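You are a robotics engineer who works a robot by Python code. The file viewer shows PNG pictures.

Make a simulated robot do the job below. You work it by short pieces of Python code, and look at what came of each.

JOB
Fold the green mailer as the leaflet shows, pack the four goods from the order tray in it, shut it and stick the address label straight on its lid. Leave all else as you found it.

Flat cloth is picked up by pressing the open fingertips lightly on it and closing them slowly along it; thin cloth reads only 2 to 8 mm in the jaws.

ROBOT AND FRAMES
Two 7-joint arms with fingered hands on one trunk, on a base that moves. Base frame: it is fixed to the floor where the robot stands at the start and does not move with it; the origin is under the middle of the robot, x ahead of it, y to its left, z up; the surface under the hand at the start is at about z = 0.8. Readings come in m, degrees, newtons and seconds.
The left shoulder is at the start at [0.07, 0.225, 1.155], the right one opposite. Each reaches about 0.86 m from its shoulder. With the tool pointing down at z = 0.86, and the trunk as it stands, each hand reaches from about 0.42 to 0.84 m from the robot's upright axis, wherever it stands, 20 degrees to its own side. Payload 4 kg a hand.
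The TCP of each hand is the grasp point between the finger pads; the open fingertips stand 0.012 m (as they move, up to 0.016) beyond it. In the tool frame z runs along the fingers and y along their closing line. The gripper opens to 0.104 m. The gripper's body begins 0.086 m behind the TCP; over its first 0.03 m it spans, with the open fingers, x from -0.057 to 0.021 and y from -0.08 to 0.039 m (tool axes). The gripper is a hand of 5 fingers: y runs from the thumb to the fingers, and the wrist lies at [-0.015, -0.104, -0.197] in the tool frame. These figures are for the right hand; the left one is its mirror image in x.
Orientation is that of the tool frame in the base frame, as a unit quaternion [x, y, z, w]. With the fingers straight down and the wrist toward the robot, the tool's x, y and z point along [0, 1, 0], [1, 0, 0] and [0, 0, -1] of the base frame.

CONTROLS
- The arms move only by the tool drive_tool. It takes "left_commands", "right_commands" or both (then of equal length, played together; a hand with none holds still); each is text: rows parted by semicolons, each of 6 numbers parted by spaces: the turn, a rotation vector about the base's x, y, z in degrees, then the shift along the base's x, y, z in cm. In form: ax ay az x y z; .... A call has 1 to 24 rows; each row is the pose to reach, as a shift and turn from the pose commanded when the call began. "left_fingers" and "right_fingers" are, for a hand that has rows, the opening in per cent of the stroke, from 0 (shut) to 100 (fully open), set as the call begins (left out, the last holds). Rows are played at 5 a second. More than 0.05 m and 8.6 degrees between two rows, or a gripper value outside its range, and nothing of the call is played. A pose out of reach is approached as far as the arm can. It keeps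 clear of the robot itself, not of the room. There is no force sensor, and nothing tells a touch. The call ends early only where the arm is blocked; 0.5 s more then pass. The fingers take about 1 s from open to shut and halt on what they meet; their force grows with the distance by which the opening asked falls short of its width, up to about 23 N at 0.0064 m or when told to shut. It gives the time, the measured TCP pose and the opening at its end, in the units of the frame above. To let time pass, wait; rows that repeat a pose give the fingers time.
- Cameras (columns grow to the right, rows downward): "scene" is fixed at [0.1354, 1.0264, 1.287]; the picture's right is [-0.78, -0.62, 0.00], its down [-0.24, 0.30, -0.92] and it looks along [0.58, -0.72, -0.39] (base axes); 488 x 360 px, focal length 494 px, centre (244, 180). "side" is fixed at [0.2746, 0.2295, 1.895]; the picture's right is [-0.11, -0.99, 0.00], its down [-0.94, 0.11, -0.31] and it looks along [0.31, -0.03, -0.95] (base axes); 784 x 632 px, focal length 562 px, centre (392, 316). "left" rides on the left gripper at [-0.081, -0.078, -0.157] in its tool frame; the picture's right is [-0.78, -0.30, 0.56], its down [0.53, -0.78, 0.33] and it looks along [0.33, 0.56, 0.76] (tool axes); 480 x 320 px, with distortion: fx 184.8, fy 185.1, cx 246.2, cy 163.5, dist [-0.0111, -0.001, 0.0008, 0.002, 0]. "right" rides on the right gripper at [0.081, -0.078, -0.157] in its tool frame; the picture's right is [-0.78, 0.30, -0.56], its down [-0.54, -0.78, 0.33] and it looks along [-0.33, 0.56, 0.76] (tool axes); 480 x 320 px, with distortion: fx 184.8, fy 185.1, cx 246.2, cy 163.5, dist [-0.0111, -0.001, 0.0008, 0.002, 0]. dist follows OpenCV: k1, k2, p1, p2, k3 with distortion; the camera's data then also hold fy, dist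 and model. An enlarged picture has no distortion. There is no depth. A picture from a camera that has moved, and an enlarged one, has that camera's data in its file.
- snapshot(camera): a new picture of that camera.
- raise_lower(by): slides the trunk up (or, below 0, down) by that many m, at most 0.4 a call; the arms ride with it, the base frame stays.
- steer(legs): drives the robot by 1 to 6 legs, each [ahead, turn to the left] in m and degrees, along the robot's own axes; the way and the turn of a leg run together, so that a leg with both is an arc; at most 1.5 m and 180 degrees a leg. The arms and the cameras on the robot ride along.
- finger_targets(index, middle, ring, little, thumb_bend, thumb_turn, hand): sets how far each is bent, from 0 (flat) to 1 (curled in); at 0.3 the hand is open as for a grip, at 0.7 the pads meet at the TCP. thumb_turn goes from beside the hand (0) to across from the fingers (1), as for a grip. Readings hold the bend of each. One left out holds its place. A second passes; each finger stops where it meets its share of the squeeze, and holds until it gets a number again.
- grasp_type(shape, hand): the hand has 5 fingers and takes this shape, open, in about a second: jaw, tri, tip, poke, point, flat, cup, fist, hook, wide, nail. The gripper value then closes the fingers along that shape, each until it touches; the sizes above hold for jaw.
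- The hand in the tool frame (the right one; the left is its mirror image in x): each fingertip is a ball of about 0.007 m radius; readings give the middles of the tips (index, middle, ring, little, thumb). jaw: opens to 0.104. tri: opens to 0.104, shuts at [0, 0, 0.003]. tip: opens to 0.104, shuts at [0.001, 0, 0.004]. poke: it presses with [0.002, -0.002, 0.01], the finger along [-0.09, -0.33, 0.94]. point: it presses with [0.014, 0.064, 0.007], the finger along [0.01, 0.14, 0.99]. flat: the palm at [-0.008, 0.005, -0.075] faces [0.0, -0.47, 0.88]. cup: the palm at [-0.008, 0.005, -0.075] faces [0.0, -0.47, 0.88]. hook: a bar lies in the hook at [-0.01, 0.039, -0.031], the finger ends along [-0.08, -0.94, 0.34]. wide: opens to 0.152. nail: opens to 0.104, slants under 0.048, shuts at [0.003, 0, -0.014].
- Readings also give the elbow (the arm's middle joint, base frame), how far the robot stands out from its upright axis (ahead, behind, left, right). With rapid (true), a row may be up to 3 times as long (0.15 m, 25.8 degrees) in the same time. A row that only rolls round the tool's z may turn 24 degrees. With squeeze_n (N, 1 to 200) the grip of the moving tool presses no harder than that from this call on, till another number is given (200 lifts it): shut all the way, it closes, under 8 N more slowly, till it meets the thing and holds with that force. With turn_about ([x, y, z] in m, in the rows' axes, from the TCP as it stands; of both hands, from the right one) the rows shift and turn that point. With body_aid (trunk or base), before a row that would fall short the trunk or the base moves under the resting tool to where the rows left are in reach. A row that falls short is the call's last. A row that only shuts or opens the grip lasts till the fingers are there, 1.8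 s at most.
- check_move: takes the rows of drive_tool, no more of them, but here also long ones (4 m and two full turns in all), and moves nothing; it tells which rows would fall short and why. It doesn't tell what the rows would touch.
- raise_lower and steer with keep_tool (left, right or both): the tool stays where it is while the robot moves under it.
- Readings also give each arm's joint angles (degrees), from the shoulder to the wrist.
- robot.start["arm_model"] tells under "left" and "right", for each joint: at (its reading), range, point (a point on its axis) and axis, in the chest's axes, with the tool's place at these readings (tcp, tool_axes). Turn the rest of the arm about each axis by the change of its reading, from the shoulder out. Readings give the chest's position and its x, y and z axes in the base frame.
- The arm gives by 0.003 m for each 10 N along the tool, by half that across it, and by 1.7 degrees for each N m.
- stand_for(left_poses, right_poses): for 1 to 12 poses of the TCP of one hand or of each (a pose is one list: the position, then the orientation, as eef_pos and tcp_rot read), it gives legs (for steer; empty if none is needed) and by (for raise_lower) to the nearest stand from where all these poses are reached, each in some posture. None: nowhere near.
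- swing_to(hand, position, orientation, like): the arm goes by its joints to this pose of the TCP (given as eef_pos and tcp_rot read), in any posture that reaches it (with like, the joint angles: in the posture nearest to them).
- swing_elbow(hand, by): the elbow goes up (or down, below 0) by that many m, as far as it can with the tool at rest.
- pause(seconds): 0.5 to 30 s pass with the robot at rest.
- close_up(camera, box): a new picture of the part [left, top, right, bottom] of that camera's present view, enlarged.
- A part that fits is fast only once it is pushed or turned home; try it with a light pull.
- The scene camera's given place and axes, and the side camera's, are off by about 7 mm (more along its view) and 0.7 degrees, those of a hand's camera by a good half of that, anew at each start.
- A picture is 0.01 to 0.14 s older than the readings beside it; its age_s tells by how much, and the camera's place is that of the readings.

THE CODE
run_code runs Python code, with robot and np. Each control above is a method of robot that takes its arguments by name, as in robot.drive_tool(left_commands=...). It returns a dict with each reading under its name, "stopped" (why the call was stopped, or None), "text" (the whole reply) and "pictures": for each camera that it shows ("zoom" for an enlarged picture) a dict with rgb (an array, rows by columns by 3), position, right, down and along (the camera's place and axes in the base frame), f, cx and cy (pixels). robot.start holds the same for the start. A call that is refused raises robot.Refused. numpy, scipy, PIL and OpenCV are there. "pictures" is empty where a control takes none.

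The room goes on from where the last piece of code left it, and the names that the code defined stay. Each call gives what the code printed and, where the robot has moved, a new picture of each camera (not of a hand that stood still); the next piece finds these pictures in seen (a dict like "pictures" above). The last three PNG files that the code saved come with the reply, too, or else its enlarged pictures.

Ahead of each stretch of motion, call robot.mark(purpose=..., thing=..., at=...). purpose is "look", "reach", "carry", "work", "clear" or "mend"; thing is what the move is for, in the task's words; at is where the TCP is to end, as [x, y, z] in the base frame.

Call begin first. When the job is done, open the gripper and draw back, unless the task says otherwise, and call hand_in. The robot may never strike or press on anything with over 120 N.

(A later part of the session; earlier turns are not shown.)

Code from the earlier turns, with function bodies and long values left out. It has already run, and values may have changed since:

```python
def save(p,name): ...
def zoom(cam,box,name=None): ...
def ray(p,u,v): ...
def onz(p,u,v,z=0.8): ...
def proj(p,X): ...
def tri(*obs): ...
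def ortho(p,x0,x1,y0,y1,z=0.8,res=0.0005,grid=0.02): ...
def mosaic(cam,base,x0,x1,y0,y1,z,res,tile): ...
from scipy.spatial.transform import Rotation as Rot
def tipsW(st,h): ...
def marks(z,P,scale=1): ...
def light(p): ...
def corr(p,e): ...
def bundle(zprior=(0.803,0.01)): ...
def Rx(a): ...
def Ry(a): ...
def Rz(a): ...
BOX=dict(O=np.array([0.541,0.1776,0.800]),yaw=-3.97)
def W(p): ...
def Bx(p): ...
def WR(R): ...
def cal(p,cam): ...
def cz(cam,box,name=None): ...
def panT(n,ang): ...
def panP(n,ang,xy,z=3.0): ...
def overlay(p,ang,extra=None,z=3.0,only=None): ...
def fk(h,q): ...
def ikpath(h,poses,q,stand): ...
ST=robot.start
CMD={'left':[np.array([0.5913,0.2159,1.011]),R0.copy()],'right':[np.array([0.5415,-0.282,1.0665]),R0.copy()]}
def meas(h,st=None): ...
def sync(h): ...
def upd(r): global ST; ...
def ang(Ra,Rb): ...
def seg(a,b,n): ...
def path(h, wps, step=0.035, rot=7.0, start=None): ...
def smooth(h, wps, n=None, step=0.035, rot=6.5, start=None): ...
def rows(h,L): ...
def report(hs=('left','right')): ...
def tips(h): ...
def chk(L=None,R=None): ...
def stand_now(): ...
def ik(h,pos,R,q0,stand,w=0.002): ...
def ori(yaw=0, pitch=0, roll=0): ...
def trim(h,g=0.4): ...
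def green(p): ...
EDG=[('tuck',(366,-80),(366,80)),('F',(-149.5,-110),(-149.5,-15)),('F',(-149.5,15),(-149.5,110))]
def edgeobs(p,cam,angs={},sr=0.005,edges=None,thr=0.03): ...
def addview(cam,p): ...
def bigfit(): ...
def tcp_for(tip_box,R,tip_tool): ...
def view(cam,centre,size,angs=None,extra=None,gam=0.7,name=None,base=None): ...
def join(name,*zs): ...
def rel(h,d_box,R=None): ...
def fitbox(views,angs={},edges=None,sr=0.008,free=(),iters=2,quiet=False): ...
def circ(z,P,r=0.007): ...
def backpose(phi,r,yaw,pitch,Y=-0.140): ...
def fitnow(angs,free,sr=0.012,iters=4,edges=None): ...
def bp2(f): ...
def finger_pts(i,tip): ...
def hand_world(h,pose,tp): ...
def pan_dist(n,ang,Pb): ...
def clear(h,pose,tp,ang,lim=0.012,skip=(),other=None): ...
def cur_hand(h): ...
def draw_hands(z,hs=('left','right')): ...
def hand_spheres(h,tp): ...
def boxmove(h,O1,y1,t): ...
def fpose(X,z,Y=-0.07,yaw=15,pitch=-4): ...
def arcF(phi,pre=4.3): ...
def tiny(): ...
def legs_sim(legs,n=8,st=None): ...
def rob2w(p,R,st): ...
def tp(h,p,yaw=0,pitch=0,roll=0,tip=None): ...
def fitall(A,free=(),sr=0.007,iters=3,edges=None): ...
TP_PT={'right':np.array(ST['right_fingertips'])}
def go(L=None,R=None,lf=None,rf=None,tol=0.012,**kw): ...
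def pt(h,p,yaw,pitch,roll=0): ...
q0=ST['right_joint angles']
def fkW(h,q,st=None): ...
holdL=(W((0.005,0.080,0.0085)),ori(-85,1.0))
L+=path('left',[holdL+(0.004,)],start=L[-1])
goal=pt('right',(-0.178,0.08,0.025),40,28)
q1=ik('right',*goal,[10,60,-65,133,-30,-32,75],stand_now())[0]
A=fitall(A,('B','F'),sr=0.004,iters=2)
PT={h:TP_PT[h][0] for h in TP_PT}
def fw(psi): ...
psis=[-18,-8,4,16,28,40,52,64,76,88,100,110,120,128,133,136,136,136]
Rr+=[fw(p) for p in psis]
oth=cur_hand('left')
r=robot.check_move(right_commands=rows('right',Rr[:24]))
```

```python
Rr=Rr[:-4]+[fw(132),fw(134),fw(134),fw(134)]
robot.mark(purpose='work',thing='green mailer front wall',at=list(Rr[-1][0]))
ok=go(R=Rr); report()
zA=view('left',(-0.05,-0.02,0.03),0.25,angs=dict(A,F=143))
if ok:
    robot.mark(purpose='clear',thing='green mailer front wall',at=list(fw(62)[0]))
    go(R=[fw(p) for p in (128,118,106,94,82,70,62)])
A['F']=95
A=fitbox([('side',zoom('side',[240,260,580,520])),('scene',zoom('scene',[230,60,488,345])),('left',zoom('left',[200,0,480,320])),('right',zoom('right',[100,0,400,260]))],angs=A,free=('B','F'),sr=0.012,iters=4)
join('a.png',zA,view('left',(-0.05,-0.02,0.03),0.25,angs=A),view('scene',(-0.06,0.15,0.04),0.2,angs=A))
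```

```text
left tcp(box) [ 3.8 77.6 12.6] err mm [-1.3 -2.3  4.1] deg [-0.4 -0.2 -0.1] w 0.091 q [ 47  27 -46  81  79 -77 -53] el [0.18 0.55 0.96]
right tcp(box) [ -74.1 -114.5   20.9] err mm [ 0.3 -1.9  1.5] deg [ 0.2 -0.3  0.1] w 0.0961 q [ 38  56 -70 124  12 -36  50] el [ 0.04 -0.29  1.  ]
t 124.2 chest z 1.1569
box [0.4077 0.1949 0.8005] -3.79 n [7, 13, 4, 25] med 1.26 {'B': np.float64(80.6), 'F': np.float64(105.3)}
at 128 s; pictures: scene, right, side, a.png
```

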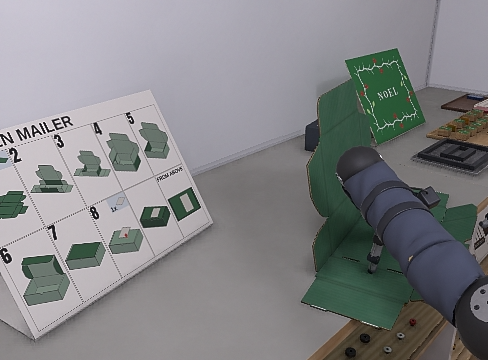

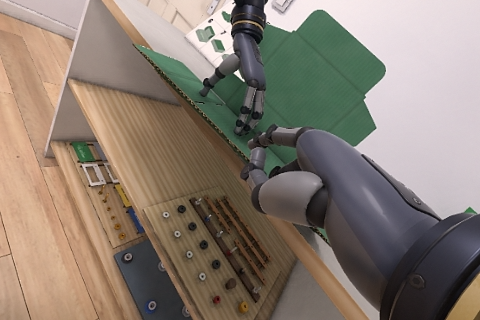

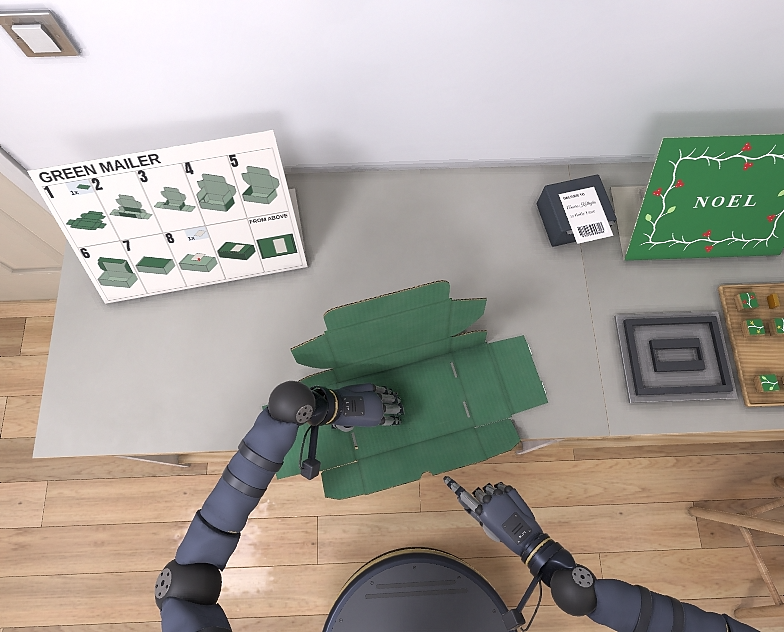

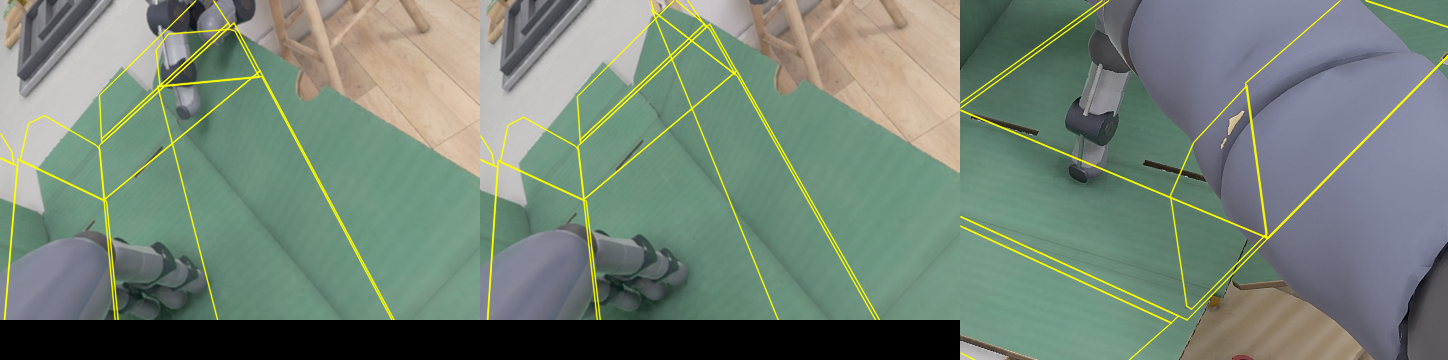

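```python
sd_=cal(robot.snapshot(camera='side')['pictures']['side'],'side')
a=onz(sd_,524,335,0.8035);b=onz(sd_,548,403,0.8035);c=onz(sd_,276,479,0.8035)
yaw=np.degrees(np.arctan2(*(a-b)[1::-1])); d=c-b; yaw2=np.degrees(np.arctan2(-d[0],d[1])); print(yaw,yaw2)
BOX['yaw']=yaw2; BOX['O']=np.r_[((b+c)/2+Rz(yaw2)@[0.0707,0,0])[:2],0.8005]
A['F']=30;A['B']=80.5
vs=[('side',zoom('side',[240,260,580,520])),('scene',zoom('scene',[230,60,488,345])),('left',zoom('left',[200,0,480,320]))]
A=fitbox(vs,angs=A,free=('B','F'),sr=0.01,iters=4)
print(tips('left'),tips('right')[0],ST['left_bend'],ST['left_fingertips'])
join('a.png',view('side',(0,0,0),0.62,angs=A)['im'][60:600],view('left',(0,0.08,0.01),0.22))
```

```text
8.709622329095584 9.018553101131229
box [0.4441 0.1902 0.8005] 9.22 n [132, 103, 69] med 0.6 {'B': np.float64(79.7), 'F': np.float64(27.0)}
[[-29.5  24.4  11. ]
 [-12.5  20.    9.7]
 [  4.1  16.3  14.2]
 [ 18.5  17.7  31.7]
 [ -6.3 135.4   9.9]] [-157.6  -32.4   56.1] [0.32, 0.3, 0.3, 0.31, 0.38, 0.97] [[-0.006, 0.0575, 0.003], [0.0114, 0.0591, 0.0044], [0.0284, 0.0602, 0.0], [0.0425, 0.057, -0.0176], [-0.0007, -0.0558, 0.0014]]
at 132 s; pictures: a.png
```

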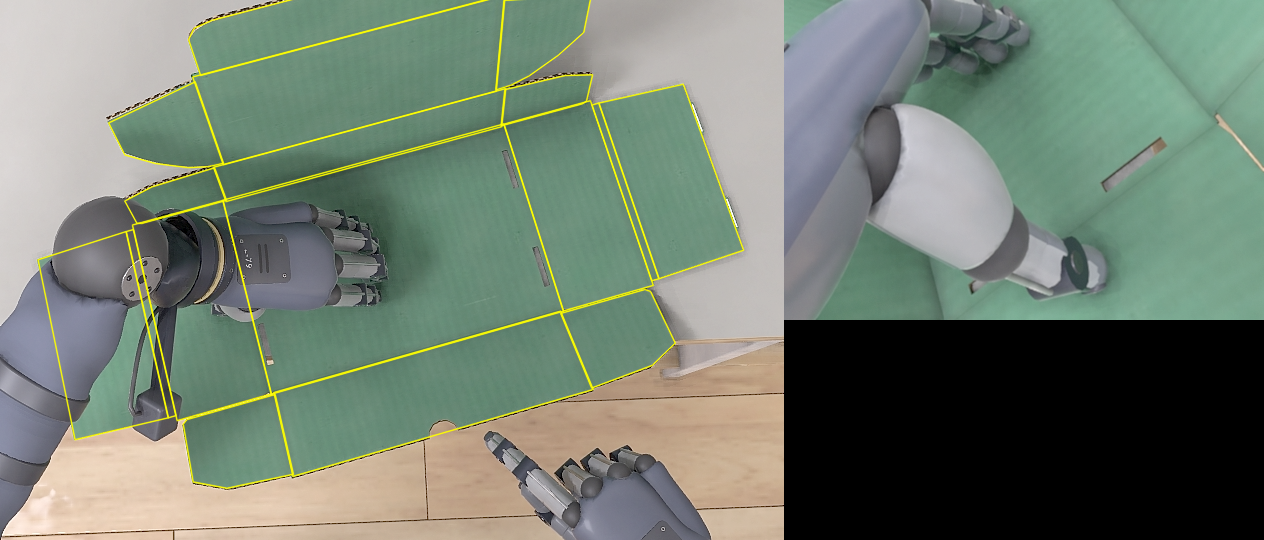

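```python
g=pt('right',(0.090,0.236,0.016),8,3)
Rr=smooth('right',[pt('right',(-0.17,0.12,0.13),35,22),pt('right',(-0.03,0.24,0.14),15,8),(g[0]+[0,0,0.06],g[1]),g])
oth=cur_hand('left'); print([clear('right',p,TP_PT['right'],A,lim=0.012,other=oth) for p in Rr])
robot.mark(purpose='mend',thing='green mailer',at=list(g[0]))
if go(R=Rr):
    report(['right']); t=tips('right')[0]; print(t)
    a=rel('right',((79-t[0])*0.4,0,6.0-t[2]),CMD['right'][1]); H=rel('right',(78.5-t[0],0,6.0-t[2]),CMD['right'][1])
    piv=tipsW(ST,'left')[4]; piv[2]=0; dy=-4.3-BOX['yaw']
    Rr=path('right',[a+(0.004,),H+(0.01,)])+[(piv+Rz(dy*t)@(H[0]-piv),Rz(dy*t)@H[1]) for t in (0.04,0.12,0.23,0.35,0.48,0.61,0.73,0.84,0.92,0.97,1.0)]
    go(R=Rr); report()
    BOX['O']=piv+Rz(dy)@(BOX['O']-piv);BOX['yaw']+=dy
    A=fitall(A,('B','F'),sr=0.01,iters=4); print(tips('left'))
    join('a.png',view('side',(0,0,0),0.7,angs=A)['im'][60:540])
```

```text
['', '', '', '', '', '', '', '', '', '', '', '', '']
right tcp(box) [  30.6 -258.4   12.1] err mm [ 0.7 -0.4 -1.2] deg [0.1 0.1 0.2] w 0.0961 q [ 64  44 -76  79  61 -44  19] el [ 0.14 -0.25  1.05]
t 135.5 chest z 1.1568
[  89.4 -235.7   14.8]
left tcp(box) [-14.6  79.9  12.5] err mm [-1.6 -2.2  4. ] deg [-0.4 -0.2 -0.2] w 0.091 q [ 47  27 -46  81  79 -77 -53] el [0.18 0.55 0.96]
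right tcp(box) [ -75.6 -254.3    5.4] err mm [-1.6 -1.5  0.9] deg [-0.  -0.2  0.1] w 0.0 q [ 55  57 -74 106  37 -54  54] el [ 0.07 -0.3   1.05]
t 139.7 chest z 1.1546
box [0.4053 0.1926 0.8005] -4.88 n [8, 23] med 0.37 {'B': np.float64(75.6), 'F': np.float64(46.0)}
[[  4.2  17.   10.9]
 [ 21.7  16.8   9.6]
 [ 38.7  17.3  14.1]
 [ 52.3  22.1  31.6]
 [ -1.2 130.6  10.2]]
at 141 s; pictures: scene, right, side, a.png
```

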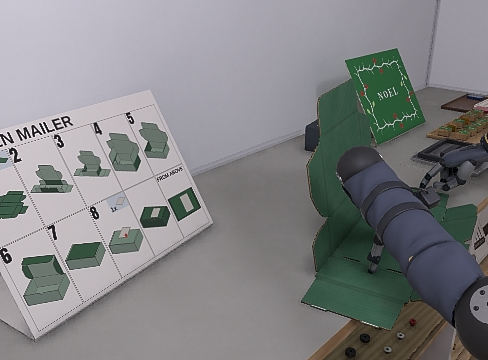

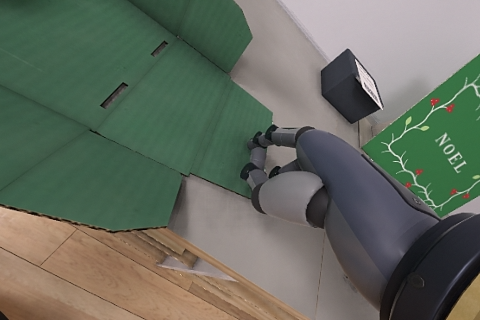

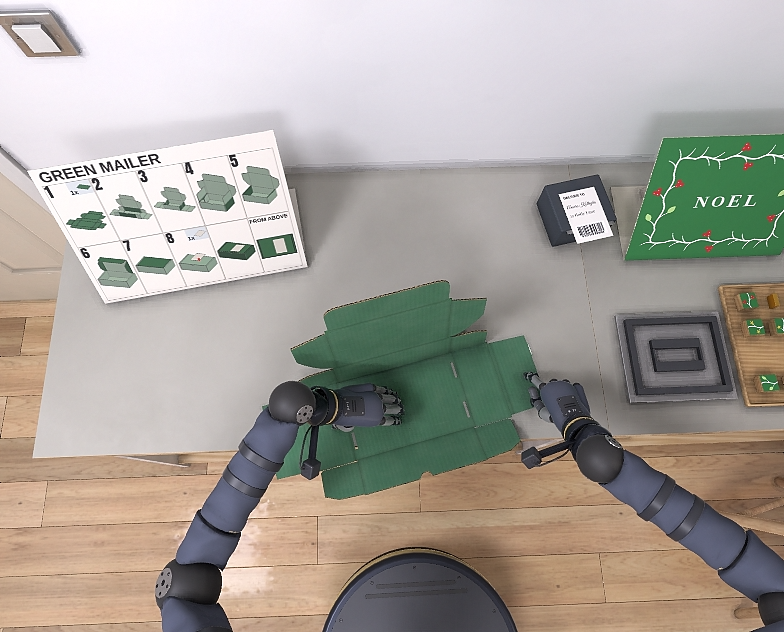

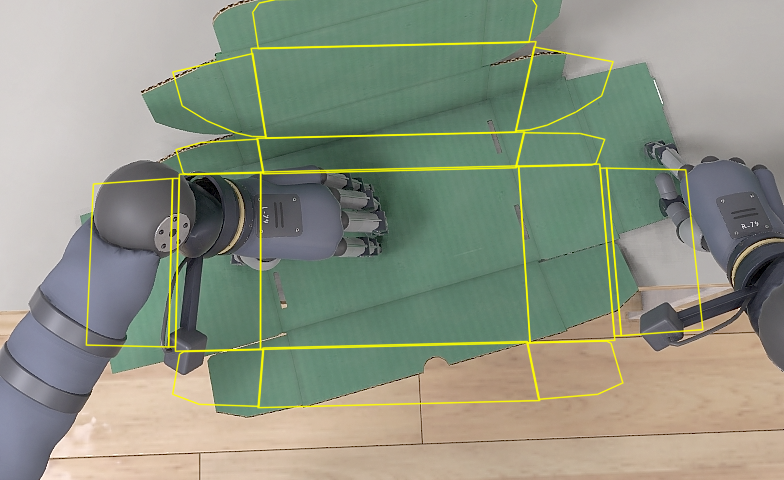

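```python
BOX['O']=np.array([0.4441,0.1902,0.8005]);BOX['yaw']=9.22; A.update(B=79.7,F=27)
A=fitall(A,('B','F'),sr=0.005,iters=2)
piv=tipsW(ST,'left')[4]; Rp=Rot.from_rotvec(np.radians(-5)*(CMD['left'][1][:,0])*1).as_matrix()
def about(h,c,Rp,dz=0): return (c+Rp@(CMD[h][0]-c)+[0,0,dz],Rp@CMD[h][1])
gl=about('left',piv,Rp,0.002)
if (gl[0]+gl[1]@np.array(ST['left_fingertips'][0]))[2]<tipsW(ST,'left')[0][2]: gl=about('left',piv,Rp.T,0.002)
print((Bx(gl[0]+np.array(ST['left_fingertips'])@gl[1].T)*1000).round(0))
g=pt('right',(0.086,0.236,0.0045),8,0)
Rr=smooth('right',[(CMD['right'][0]+[0.01,0,0.03],None),(g[0]+[0.01,0,0.035],g[1]),(g[0]+[0.002,0,0.008],g[1])],step=0.025)
Rr+=path('right',[g+(0.004,)],start=Rr[-1]); H=pt('right',(0.078,0.236,0.0045),8,0); Rr+=[H]
piv[2]=0; dy=-4.3-BOX['yaw']
Rr+=[(piv+Rz(dy*t)@(H[0]-piv),Rz(dy*t)@H[1]) for t in (0.04,0.12,0.23,0.35,0.48,0.61,0.73,0.84,0.92,0.97,1.0)]
robot.mark(purpose='mend',thing='green mailer',at=list(Rr[-1][0]))
go(L=seg(CMD['left'],gl,3),R=Rr); report()
BOX['O']=piv+Rz(dy)@(BOX['O']-piv);BOX['yaw']+=dy
A=fitall(A,('B','F'),sr=0.01,iters=4); print(tips('left'),tips('right')[0])
join('a.png',view('side',(0,0,0),0.7,angs=A)['im'][60:540])
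```

```text
box [0.4445 0.1903 0.8005] 9.21 n [126, 103] med 0.44 {'B': np.float64(79.8), 'F': np.float64(26.6)}
[[-28.  26.  18.]
 [-11.  22.  17.]
 [  6.  18.  21.]
 [ 20.  21.  39.]
 [ -6. 137.   8.]]
left tcp(box) [-15.2  79.9  17.4] err mm [-1.8 -2.2  2.2] deg [ 0.6 -0.  -0.3] w 0.0919 q [ 46  28 -44  81  82 -76 -55] el [0.18 0.55 0.96]
right tcp(box) [ -74.4 -254.     5.3] err mm [ 0.5 -0.9  0.2] deg [ 0.1 -0.4 -0.1] w 0.096 q [ 56  56 -74 105  40 -56  52] el [ 0.08 -0.29  1.05]
t 147.8 chest z 1.1561
box [0.4118 0.1881 0.8005] -4.08 n [123, 76] med 0.34 {'B': np.float64(78.7), 'F': np.float64(26.6)}
[[ -2.7  21.1  19.8]
 [ 14.7  20.6  18.6]
 [ 31.7  21.1  23.1]
 [ 45.5  26.9  40.3]
 [ -6.1 133.9  10.7]] [  77.5 -238.4    5.2]
at 149 s; pictures: scene, left, side, a.png
```

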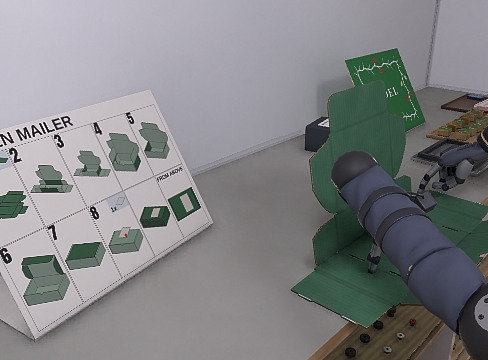

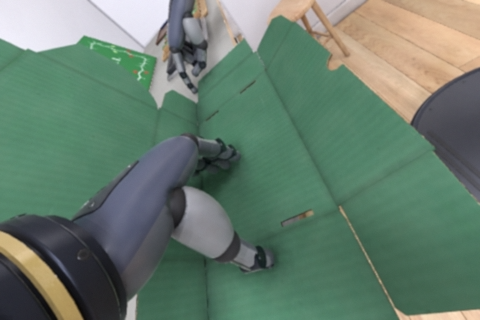

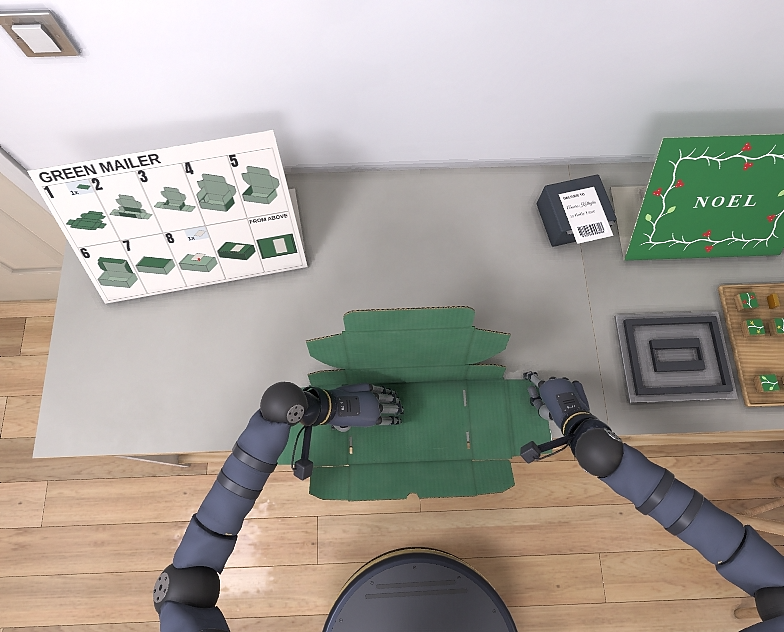

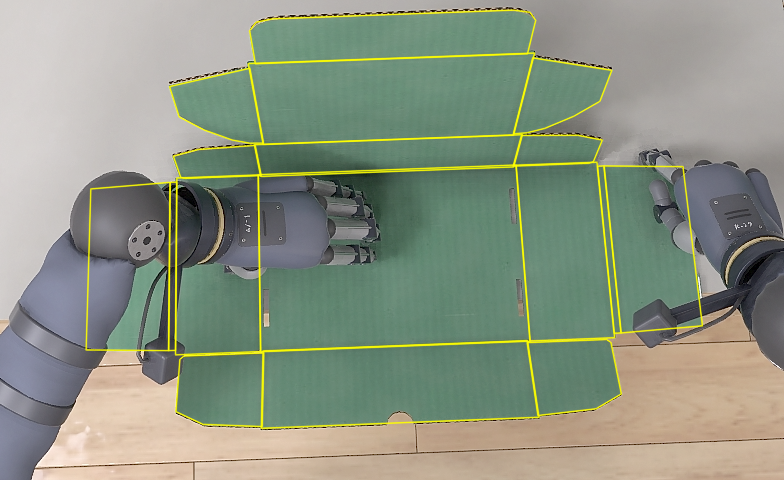

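```python
def fw(psi):
    r=np.interp(psi,[0,50,85,140],[0.0635,0.0625,0.057,0.0555]);f=np.radians(psi)
    return pt('right',(-0.078-r*np.cos(f),0.028,0.0015+r*np.sin(f)),40,np.interp(psi,[50,135],[48,30]))
up=(W((0.008,0.040,0.026)),ori(-86,1.4))
Rr=smooth('right',[(CMD['right'][0]+[0.015,0,0.11],None),pt('right',(-0.12,0.2,0.16),25,20),pt('right',(-0.22,0.07,0.06),40,46),pt('right',(-0.19,0.03,0.0),40,48),pt('right',(-0.152,0.028,0.003),40,48)])
L=smooth('left',[(CMD['left'][0]+[0,0,0.015],None),up],step=0.015)
oth=hand_world('left',up,ST['left_fingertips']); print([clear('right',p,TP_PT['right'],A,lim=0.01,other=oth) for p in Rr])
for p,th in ((10,26),(60,68),(100,108),(138,147)): print(p,clear('right',fw(p),TP_PT['right'],dict(A,F=th),other=hand_world('left',(up[0]-[0,0,0.018],up[1]),ST['left_fingertips'])))
robot.mark(purpose='reach',thing='green mailer front wall',at=list(Rr[-1][0]))
if go(L=L,R=Rr):
    trim('left',0.7)
    upd(robot.finger_targets(hand='left',index=0.25,middle=0.22,ring=0.2,little=0.25,thumb_bend=0.25))
    holdL=(W((0.008,0.040,0.002)),ori(-86,1.4))
    go(L=path('left',[(holdL[0]+[0,0,0.012],holdL[1],0.007),holdL+(0.004,)])); report(); print(tips('left'),tips('right')[0],ST['left_bend'])
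    A=fitall(A,('B','F'),sr=0.004,iters=2)
    r=robot.check_move(right_commands=rows('right',[fw(p) for p in range(5,141,9)])); print(r['text'][:200]); tiny()
```

```text
['', '', '', '', '', '', '', '', '', '', '', '', '', '']
10 F/t0:9 F/f0:10
60 F/t0:0 F/f0:8
100 F/t0:-0 F/f0:11
138 F/t0:0 F/f0:12 HAND:f0/t0:32
left tcp(box) [ 8.5 39.8  8.8] err mm [ 0.5 -0.3  6.8] deg [ 0.3 -0.5  0.1] w 0.1143 q [ 49  22 -48  77  76 -75 -51] el [0.19 0.52 0.96]
right tcp(box) [-177.7  -66.6  -42.3] err mm [-2.  -1.   0.8] deg [-0.2 -0.1  0.1] w 0.0001 q [ 12  50 -78 116 -87 -37 118] el [-0.04 -0.27  0.94]
t 155.6 chest z 1.1573
[[  6.3 -25.1  10.3]
 [ 24.2 -32.    9.9]
 [ 42.1 -31.   15.4]
 [ 58.2 -16.9  32. ]
 [  3.6 104.8   7.3]] [-155.7  -29.1    3.8] [0.26, 0.22, 0.2, 0.25, 0.17, 0.98]
box [0.4119 0.188  0.8005] -4.09 n [138, 70] med 0.32 {'B': np.float64(78.8), 'F': np.float64(26.4)}
every row is in reach
right fingertips at the last pose, as now bent (base frame): [[0.373, 0.163, 0.838], [0.316, 0.091, 0.854], [0.321, 0.076, 0.856], [0.326, 0.065, 0.86], [0.339, 0.141, 0.846]]
at 156 s; pictures: scene, right, left, side
```

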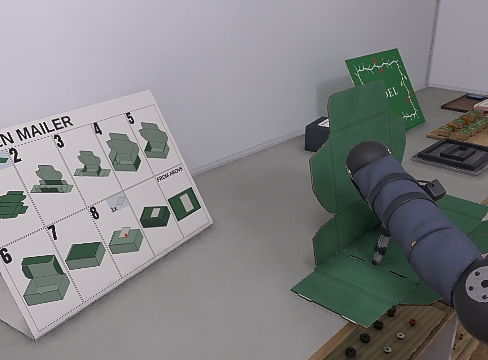

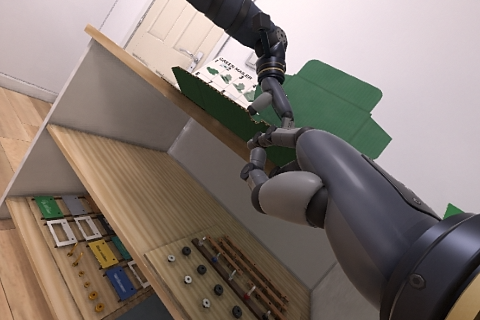

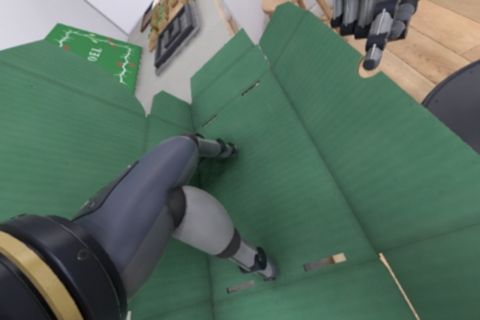

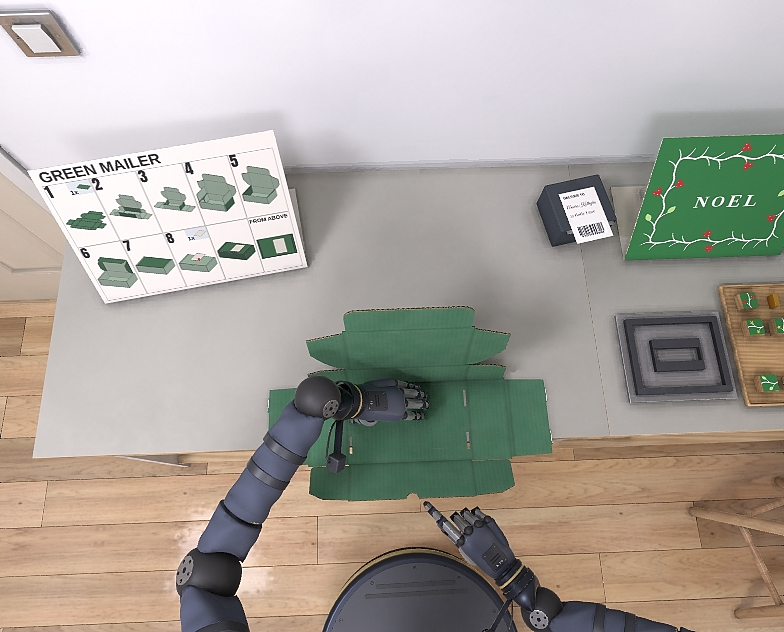

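```python
Rr=[fw(p) for p in (6,16,26,36,46,56,66,74,78)]
robot.mark(purpose='work',thing='green mailer front wall',at=list(fw(136)[0]))
go(R=Rr); report(); print(tips('right')[0],ST['right_fingertips'][0])
A['F']=85
def fit4(A,free,sr=0.008,iters=3,edges=None,hands=('left',)):
    vs=[('side',zoom('side',[240,260,580,520])),('scene',zoom('scene',[230,60,488,345]))]
    if 'left' in hands: vs.append(('left',zoom('left',[150,0,480,320])))
    if 'right' in hands: vs.append(('right',zoom('right',[0,0,330,320])))
    return fitbox(vs,angs=A,free=free,sr=sr,iters=iters,edges=edges)
A=fit4(A,('B','F'))
join('a.png',view('side',(-0.04,0,0.03),0.45,angs=A)['im'][100:520],view('left',(-0.07,-0.02,0.04),0.22,angs=A))
```

```text
left tcp(box) [10.1 39.5  8.7] err mm [ 2.2 -0.7  6.7] deg [ 0.4 -0.7  0.2] w 0.1145 q [ 49  22 -48  77  76 -75 -51] el [0.19 0.52 0.96]
right tcp(box) [-119.6  -67.8   16.8] err mm [-2.1  0.7 -0. ] deg [-0.1 -0.1  0.1] w 0.0962 q [ 27  54 -77 124 -50 -32  94] el [ 0.01 -0.28  0.97]
t 157.8 chest z 1.155
[-92.8 -26.7  59.1] [0.0141, 0.0632, 0.0001]
box [0.4221 0.1858 0.8005] -0.46 n [131, 65, 59] med 0.45 {'B': np.float64(79.3), 'F': np.float64(73.3)}
at 158 s; pictures: scene, right, side, a.png
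```

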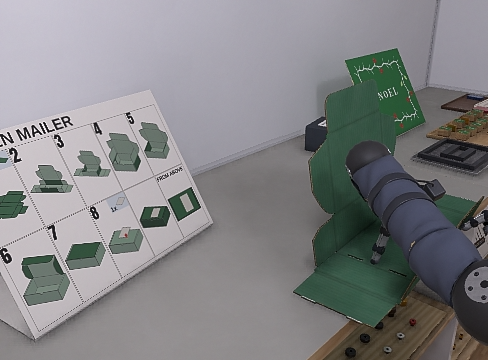

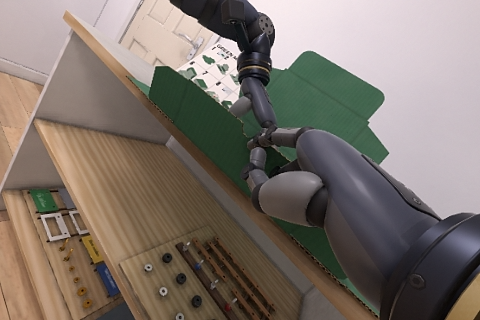

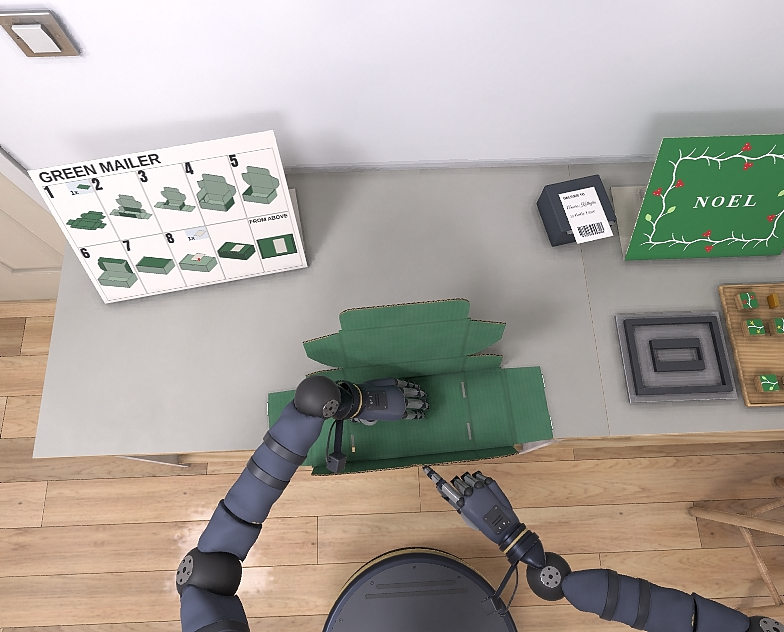

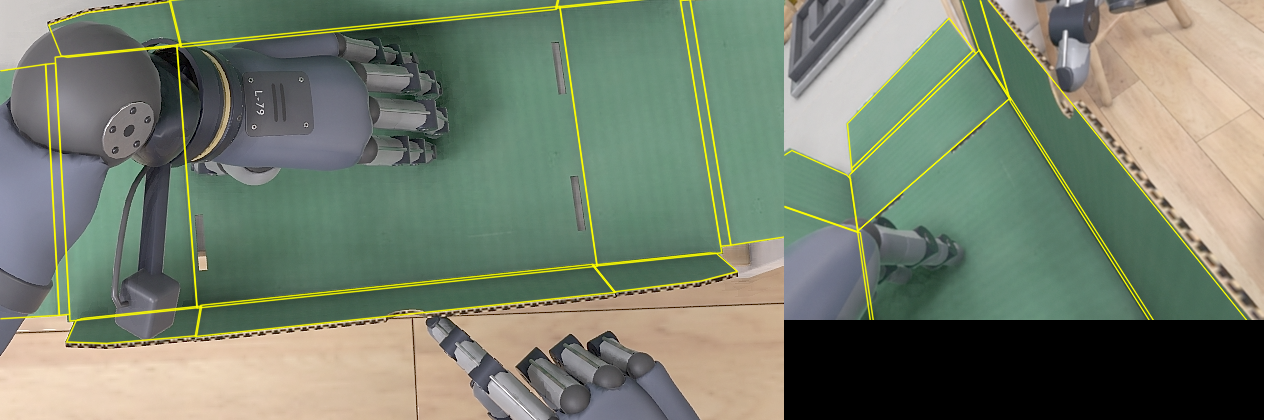

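```python
print(tips('left'),tips('right')[0])
def fw(psi,Y=0.038):
    r=np.interp(psi,[0,50,85,140],[0.0635,0.0625,0.0605,0.060]);f=np.radians(psi)
    return pt('right',(-0.078-r*np.cos(f),-Y,0.0015+r*np.sin(f)),38,np.interp(psi,[50,135],[48,30]))
Rr=[fw(55,-0.02),fw(40,-0.015),fw(32,0.008),fw(33,0.03),fw(42),fw(54),fw(66),fw(78),fw(90),fw(100),fw(106)]
oth=cur_hand('left')
for p,th in ((100,108),(137,146)): print(p,clear('right',fw(p),TP_PT['right'],dict(A,F=th),other=oth),'|',clear('left',meas('left'),ST['left_fingertips'],dict(A,F=th),skip=('floor','oL')))
robot.mark(purpose='work',thing='green mailer front wall',at=list(fw(136)[0]))
go(L=[rel('left',(0,0,-2),CMD['left'][1])],R=Rr); report(); print(tips('right')[0],ST['right_fingertips'][0])
A['F']=110
A=fit4(A,('B','F'))
join('a.png',view('side',(-0.04,0,0.03),0.45,angs=A)['im'][100:520],view('left',(-0.05,0.0,0.04),0.22,angs=A))
```

```text
[[ -4.6 -24.4   9.9]
 [ 11.6 -31.1   9.6]
 [ 31.6 -31.8  15.3]
 [ 48.4 -18.7  31.9]
 [  3.8 104.7   7.6]] [-104.5  -18.6   59.1]
100 F/t0:0 F/f0:11 HAND:palm/t0:46 | 
137 F/t0:1 HAND:f0/f0:27 | F/f0:4 F/f4:11
left tcp(box) [ 2.7 42.9  7.3] err mm [2.5 1.2 7.3] deg [-0.3 -0.9 -0.2] w 0.1181 q [ 48  22 -48  77  77 -75 -52] el [0.19 0.52 0.96]
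right tcp(box) [-94.2  -8.3  27.1] err mm [-1.  -4.4  4.1] deg [ 1.5 -1.3 -1. ] w 0.0962 q [ 38  43 -80 120 -26 -36  78] el [ 0.07 -0.24  0.96]
t 160.5 chest z 1.1568
[-60.4  31.6  66.9] [0.0118, 0.0647, 0.0002]
box [0.4377 0.2012 0.8005] -9.82 n [48, 39, 11] med 0.47 {'B': np.float64(81.4), 'F': np.float64(91.8)}
at 160 s; pictures: scene, right, left, side, a.png
```

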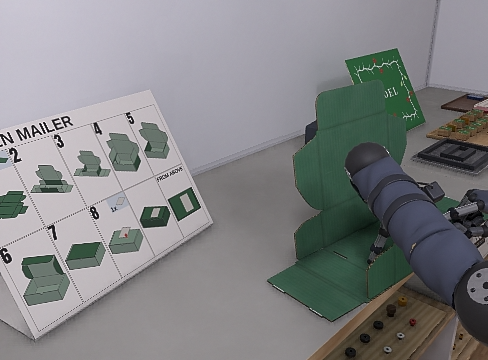

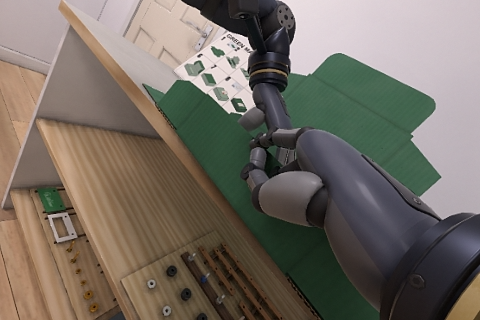

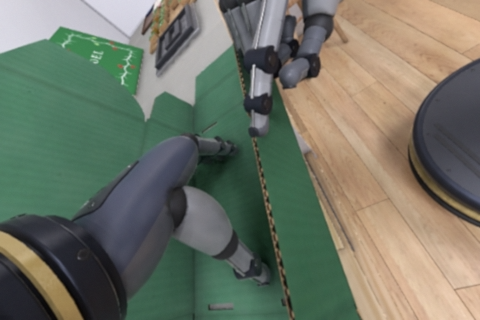

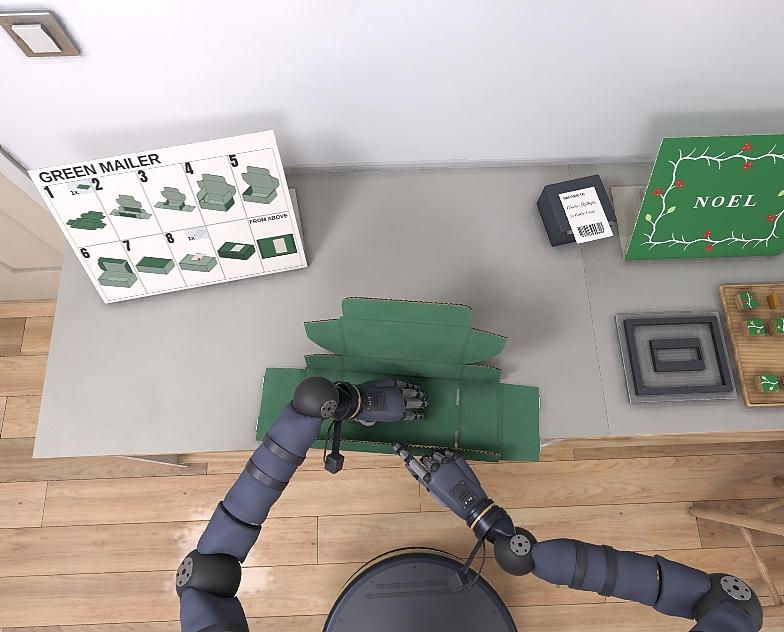

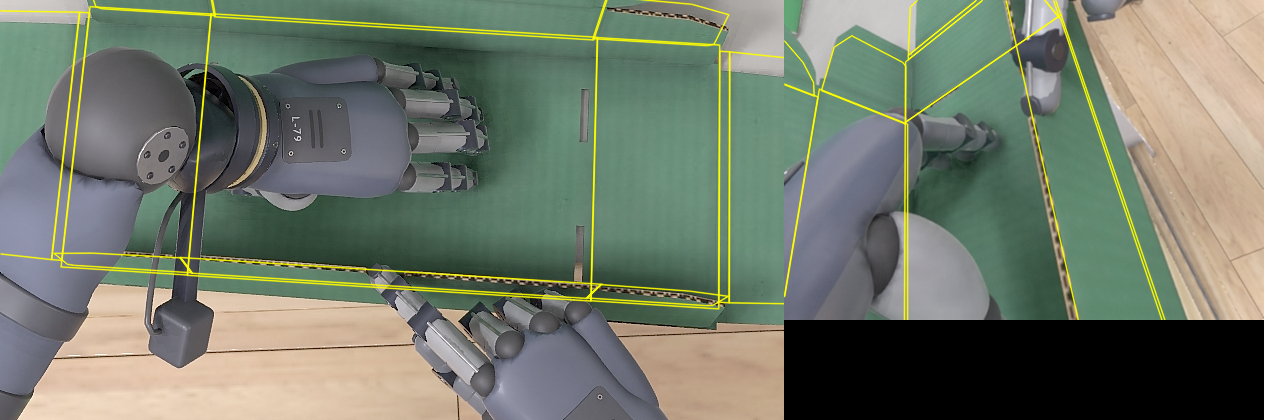

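```python
def initbox(rb,rf,lb,lf):
    sd_=cal(robot.snapshot(camera='side')['pictures']['side'],'side')
    P=[onz(sd_,*q,0.8035) for q in (rb,rf,lb,lf)];d=P[2]+P[3]-P[0]-P[1]
    BOX['yaw']=np.degrees(np.arctan2(-d[0],d[1]));BOX['O']=np.r_[np.mean(P,0)[:2],0.8005];print(BOX)
initbox((539,387),(540,461),(265,368),(256,440))
A.update(F=110,B=79)
E1=[e for e in EDG if not e[0].startswith(('F','eF'))]
A=fit4(A,('B',),edges=E1,hands=())
za=view('side',(-0.05,0.0,0.05),0.2,angs=A);zb=view('left',(-0.06,0.02,0.06),0.12,angs=A);zc=view('right',(-0.06,0.03,0.05),0.16,angs=A)
join('a.png',za['im'][60:560],np.vstack([zb['im'],zc['im']]));print(tips('right'),tips('left'))
```

```text
{'O': array([0.4289, 0.2044, 0.8005]), 'yaw': np.float64(-10.339338155082956)}
box [0.4287 0.2042 0.8005] -10.5 n [109, 60] med 0.39 {'B': np.float64(79.3)}
[[ -68.1    1.2   66.9]
 [-115.   -81.2   68.3]
 [-106.8  -94.1   69.4]
 [-100.5 -105.5   73. ]
 [-101.5  -27.7   67.7]] [[ -4.  -42.3   9.2]
 [ 19.1 -46.2   8.3]
 [ 32.8 -43.5  14.8]
 [ 47.2 -27.6  31.4]
 [-13.7  90.5   7.9]]
at 160 s; pictures: a.png
```

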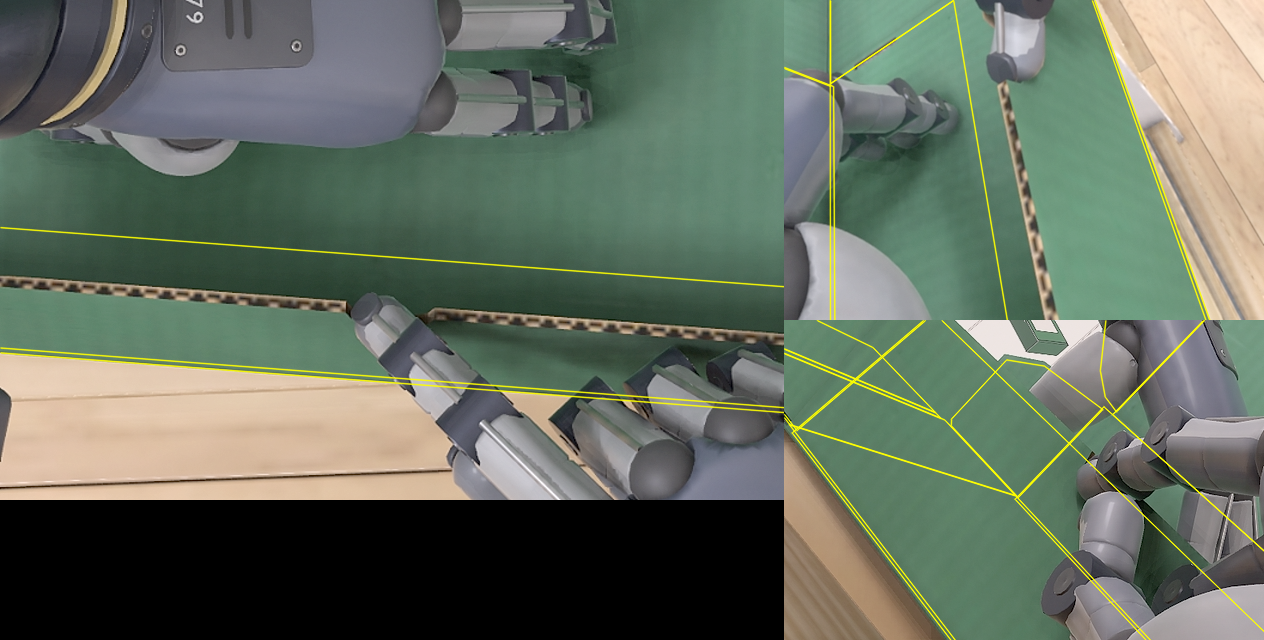

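```python
def fw(psi,Y=0.036,r=None,pitch=None):
    r=r or np.interp(psi,[0,50,85,140],[0.060,0.059,0.057,0.056]);f=np.radians(psi)
    return pt('right',(-0.078-r*np.cos(f),-Y,0.0015+r*np.sin(f)),40,pitch or np.interp(psi,[50,135],[46,30]))
Rc=meas('right')[1]
def keepR(p): return (W(p)-Rc@PT['right'],Rc)
Rr=path('right',[keepR((-0.076,-0.001,0.068))+(0.01,),keepR((-0.10,-0.002,0.064))+(0.012,),keepR((-0.125,-0.003,0.054))+(0.014,),keepR((-0.148,0.0,0.044))+(0.014,)])
robot.mark(purpose='mend',thing='green mailer front wall',at=list(fw(36)[0]))
n0=len(Rr); Rr+=smooth('right',[fw(28,0.025,0.075),fw(33,0.036,0.062)],start=Rr[-1],step=0.015)
holdL=(W((0.014,0.038,0.001)),ori(-88,1.4))
L=[tuple(CMD['left'])]*(n0-1)+path('left',[(CMD['left'][0]+[0,0,0.017],None,0.01),(holdL[0]+[0,0,0.018],holdL[1],0.012),holdL+(0.006,)])
print([clear('left',p,ST['left_fingertips'],dict(A,F=65),skip=('floor','oL')) for p in L[-5:]])
go(L=L,R=Rr); report(); print(tips('left'),tips('right')[0])
A['F']=65; A=fit4(A,('B','F'),sr=0.012,iters=4)
join('a.png',view('side',(-0.04,0,0.03),0.45,angs=A)['im'][100:520],view('left',(-0.09,0.02,0.04),0.22,angs=A))
```

```text
['', '', '', '', 'B/t3:12']
left tcp(box) [15.6 36.   8.6] err mm [ 1.2 -2.3  7.6] deg [ 0.7 -0.7 -0.1] w 0.1114 q [ 54  18 -49  64  82 -80 -66] el [0.22 0.5  0.98]
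right tcp(box) [-153.9   -3.5   -7.4] err mm [ 0.9 -1.1  1.9] deg [ 0.1 -0.1 -0.2] w 0.0962 q [ 21  32 -81 116 -57 -48  87] el [ 0.02 -0.19  0.88]
t 164.8 chest z 1.1569
[[ 10.2 -29.5   9.3]
 [ 29.4 -38.    8.4]
 [ 46.4 -36.1  14.6]
 [ 63.  -22.7  31.4]
 [ 14.9  95.8   7.1]] [-129.6   34.5   36.9]
box [0.4289 0.2037 0.8005] -10.33 n [135, 73, 61] med 0.59 {'B': np.float64(79.3), 'F': np.float64(62.1)}
at 165 s; pictures: scene, right, left, side, a.png
```

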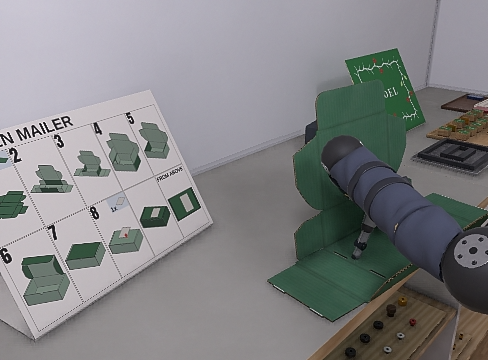

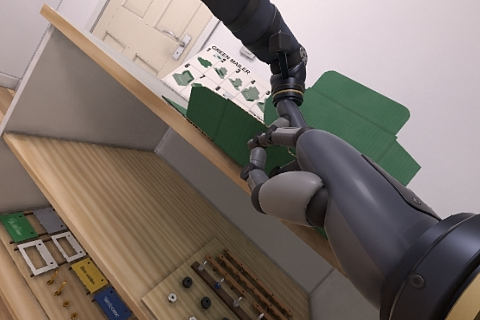

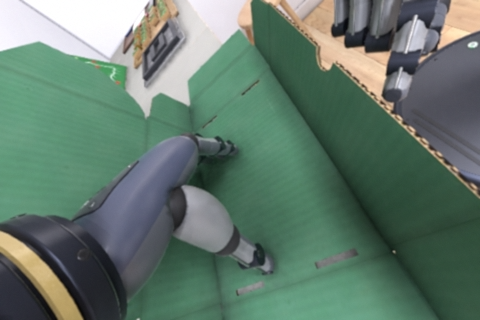

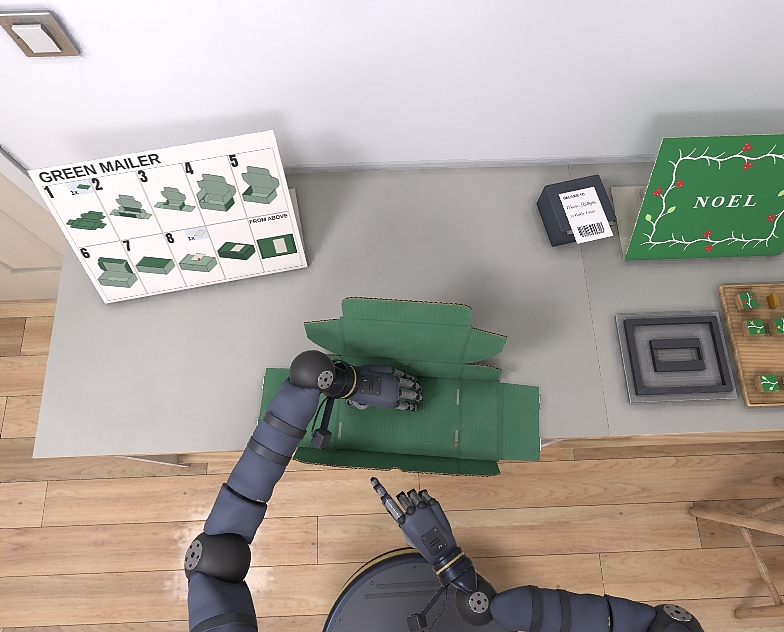

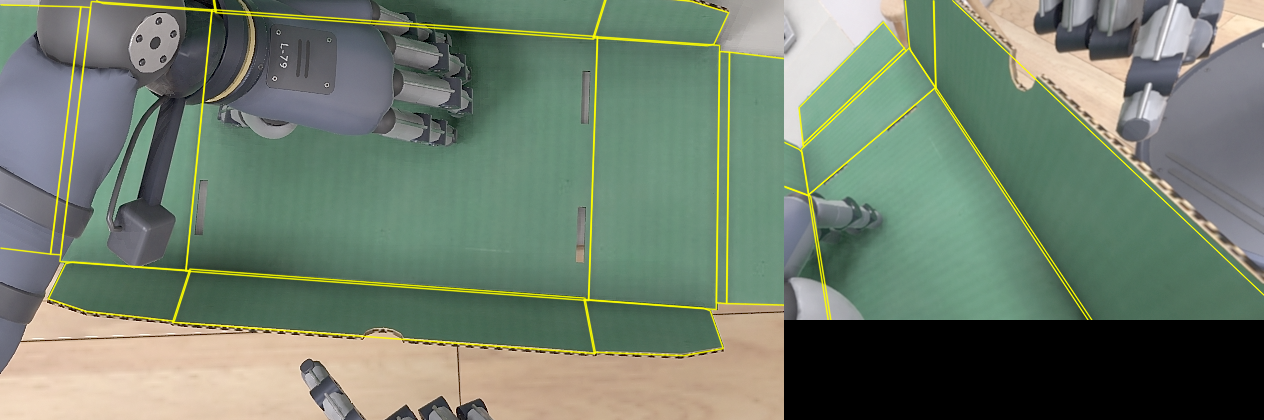

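```python
trim('right',0.5)
robot.mark(purpose='work',thing='green mailer front wall',at=list(fw(137)[0]))
go(R=[fw(p,0.034) for p in (42,53,65,77,89,100,108,112)]); report(); print(tips('right')[0],ST['right_fingertips'][0])
A['F']=118; A=fit4(A,('B',),edges=E1,hands=())
join('a.png',view('side',(-0.04,0,0.03),0.45,angs=A)['im'][100:520],view('left',(-0.06,0.02,0.04),0.18,angs=A))
```

```text
left tcp(box) [15.5 36.9  8.9] err mm [ 1.3 -1.9  7.9] deg [ 0.5 -0.7 -0.2] w 0.1112 q [ 54  18 -49  64  82 -80 -66] el [0.22 0.5  0.98]
right tcp(box) [-91.4 -10.5  20.1] err mm [-3.4 -0.2  1. ] deg [-0.1 -0.2  0.5] w 0.0002 q [ 37  34 -79 118 -21 -49  71] el [ 0.08 -0.2   0.93]
t 166.9 chest z 1.1569
[-61.8  33.2  55.3] [0.014, 0.0619, -0.0003]
box [0.4307 0.2036 0.8005] -10.0 n [97, 66] med 0.36 {'B': np.float64(79.2)}
at 167 s; pictures: scene, right, side, a.png
```

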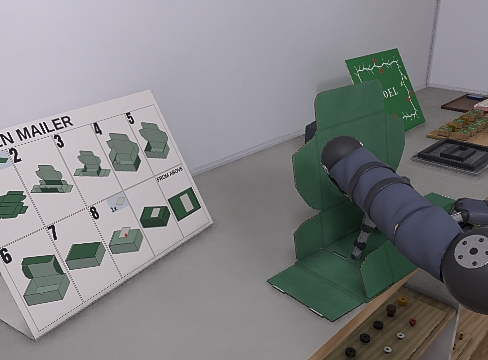

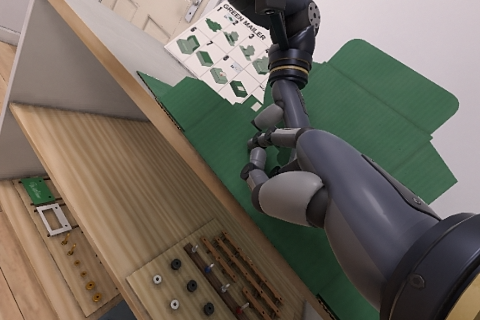

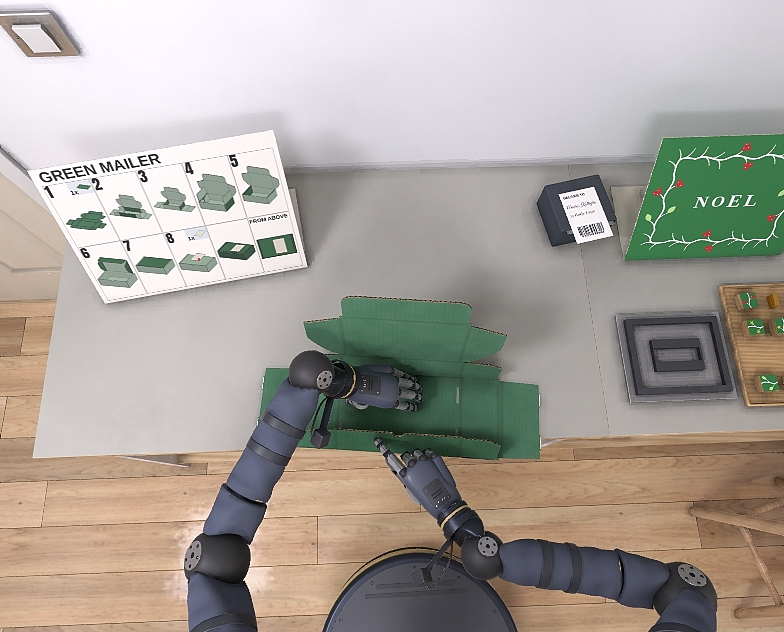

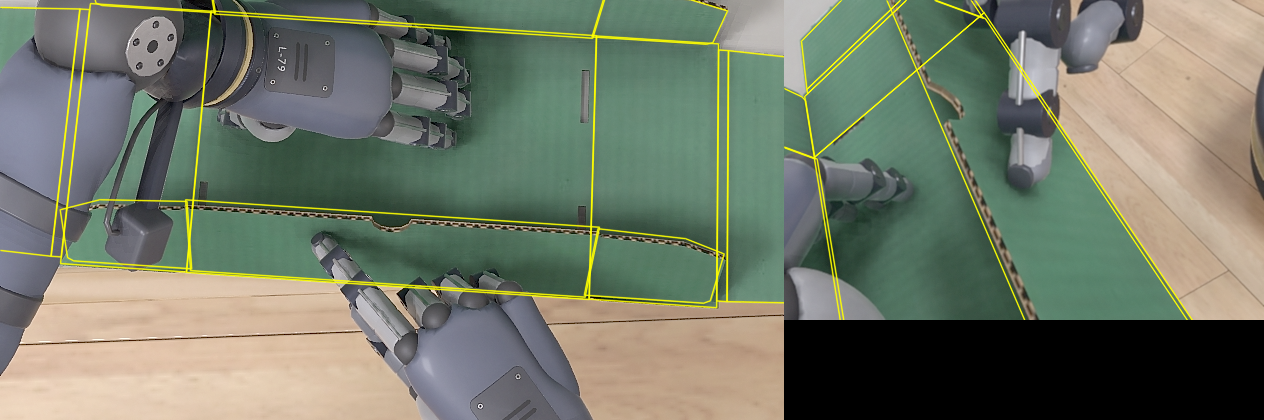

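```python
go(R=[fw(p,0.034) for p in (119,128,135,139,140,140)]); report(); print(tips('right')[0])
zA=view('left',(-0.04,0.02,0.03),0.18,angs=dict(A,F=145))
robot.mark(purpose='clear',thing='green mailer front wall',at=list(fw(62)[0]))
go(R=[fw(p,0.034) for p in (134,124,112,100,88,76,66,60)])
A['F']=92; A=fit4(A,('B','F'),sr=0.01,iters=4)
join('a.png',view('side',(-0.04,0,0.03),0.45,angs=A)['im'][100:520],np.vstack([zA['im'],view('left',(-0.06,0.02,0.04),0.22,angs=A)['im']]))
```

```text
left tcp(box) [13.9 36.7  8.7] err mm [ 1.3 -1.8  7.7] deg [ 0.4 -0.7 -0.2] w 0.1119 q [ 54  18 -49  64  82 -80 -66] el [0.22 0.5  0.98]
right tcp(box) [-73.5  -9.6   9.5] err mm [-4.9  2.6  2.8] deg [ 0.5 -0.9  0.6] w 0.0002 q [ 41  33 -80 114 -14 -47  69] el [ 0.11 -0.2   0.95]
t 168.6 chest z 1.1573
[-41.2  36.5  43.1]
box [0.4325 0.2038 0.8005] -9.68 n [118, 78, 36] med 0.51 {'B': np.float64(79.2), 'F': np.float64(93.6)}
at 171 s; pictures: scene, right, side, a.png
```

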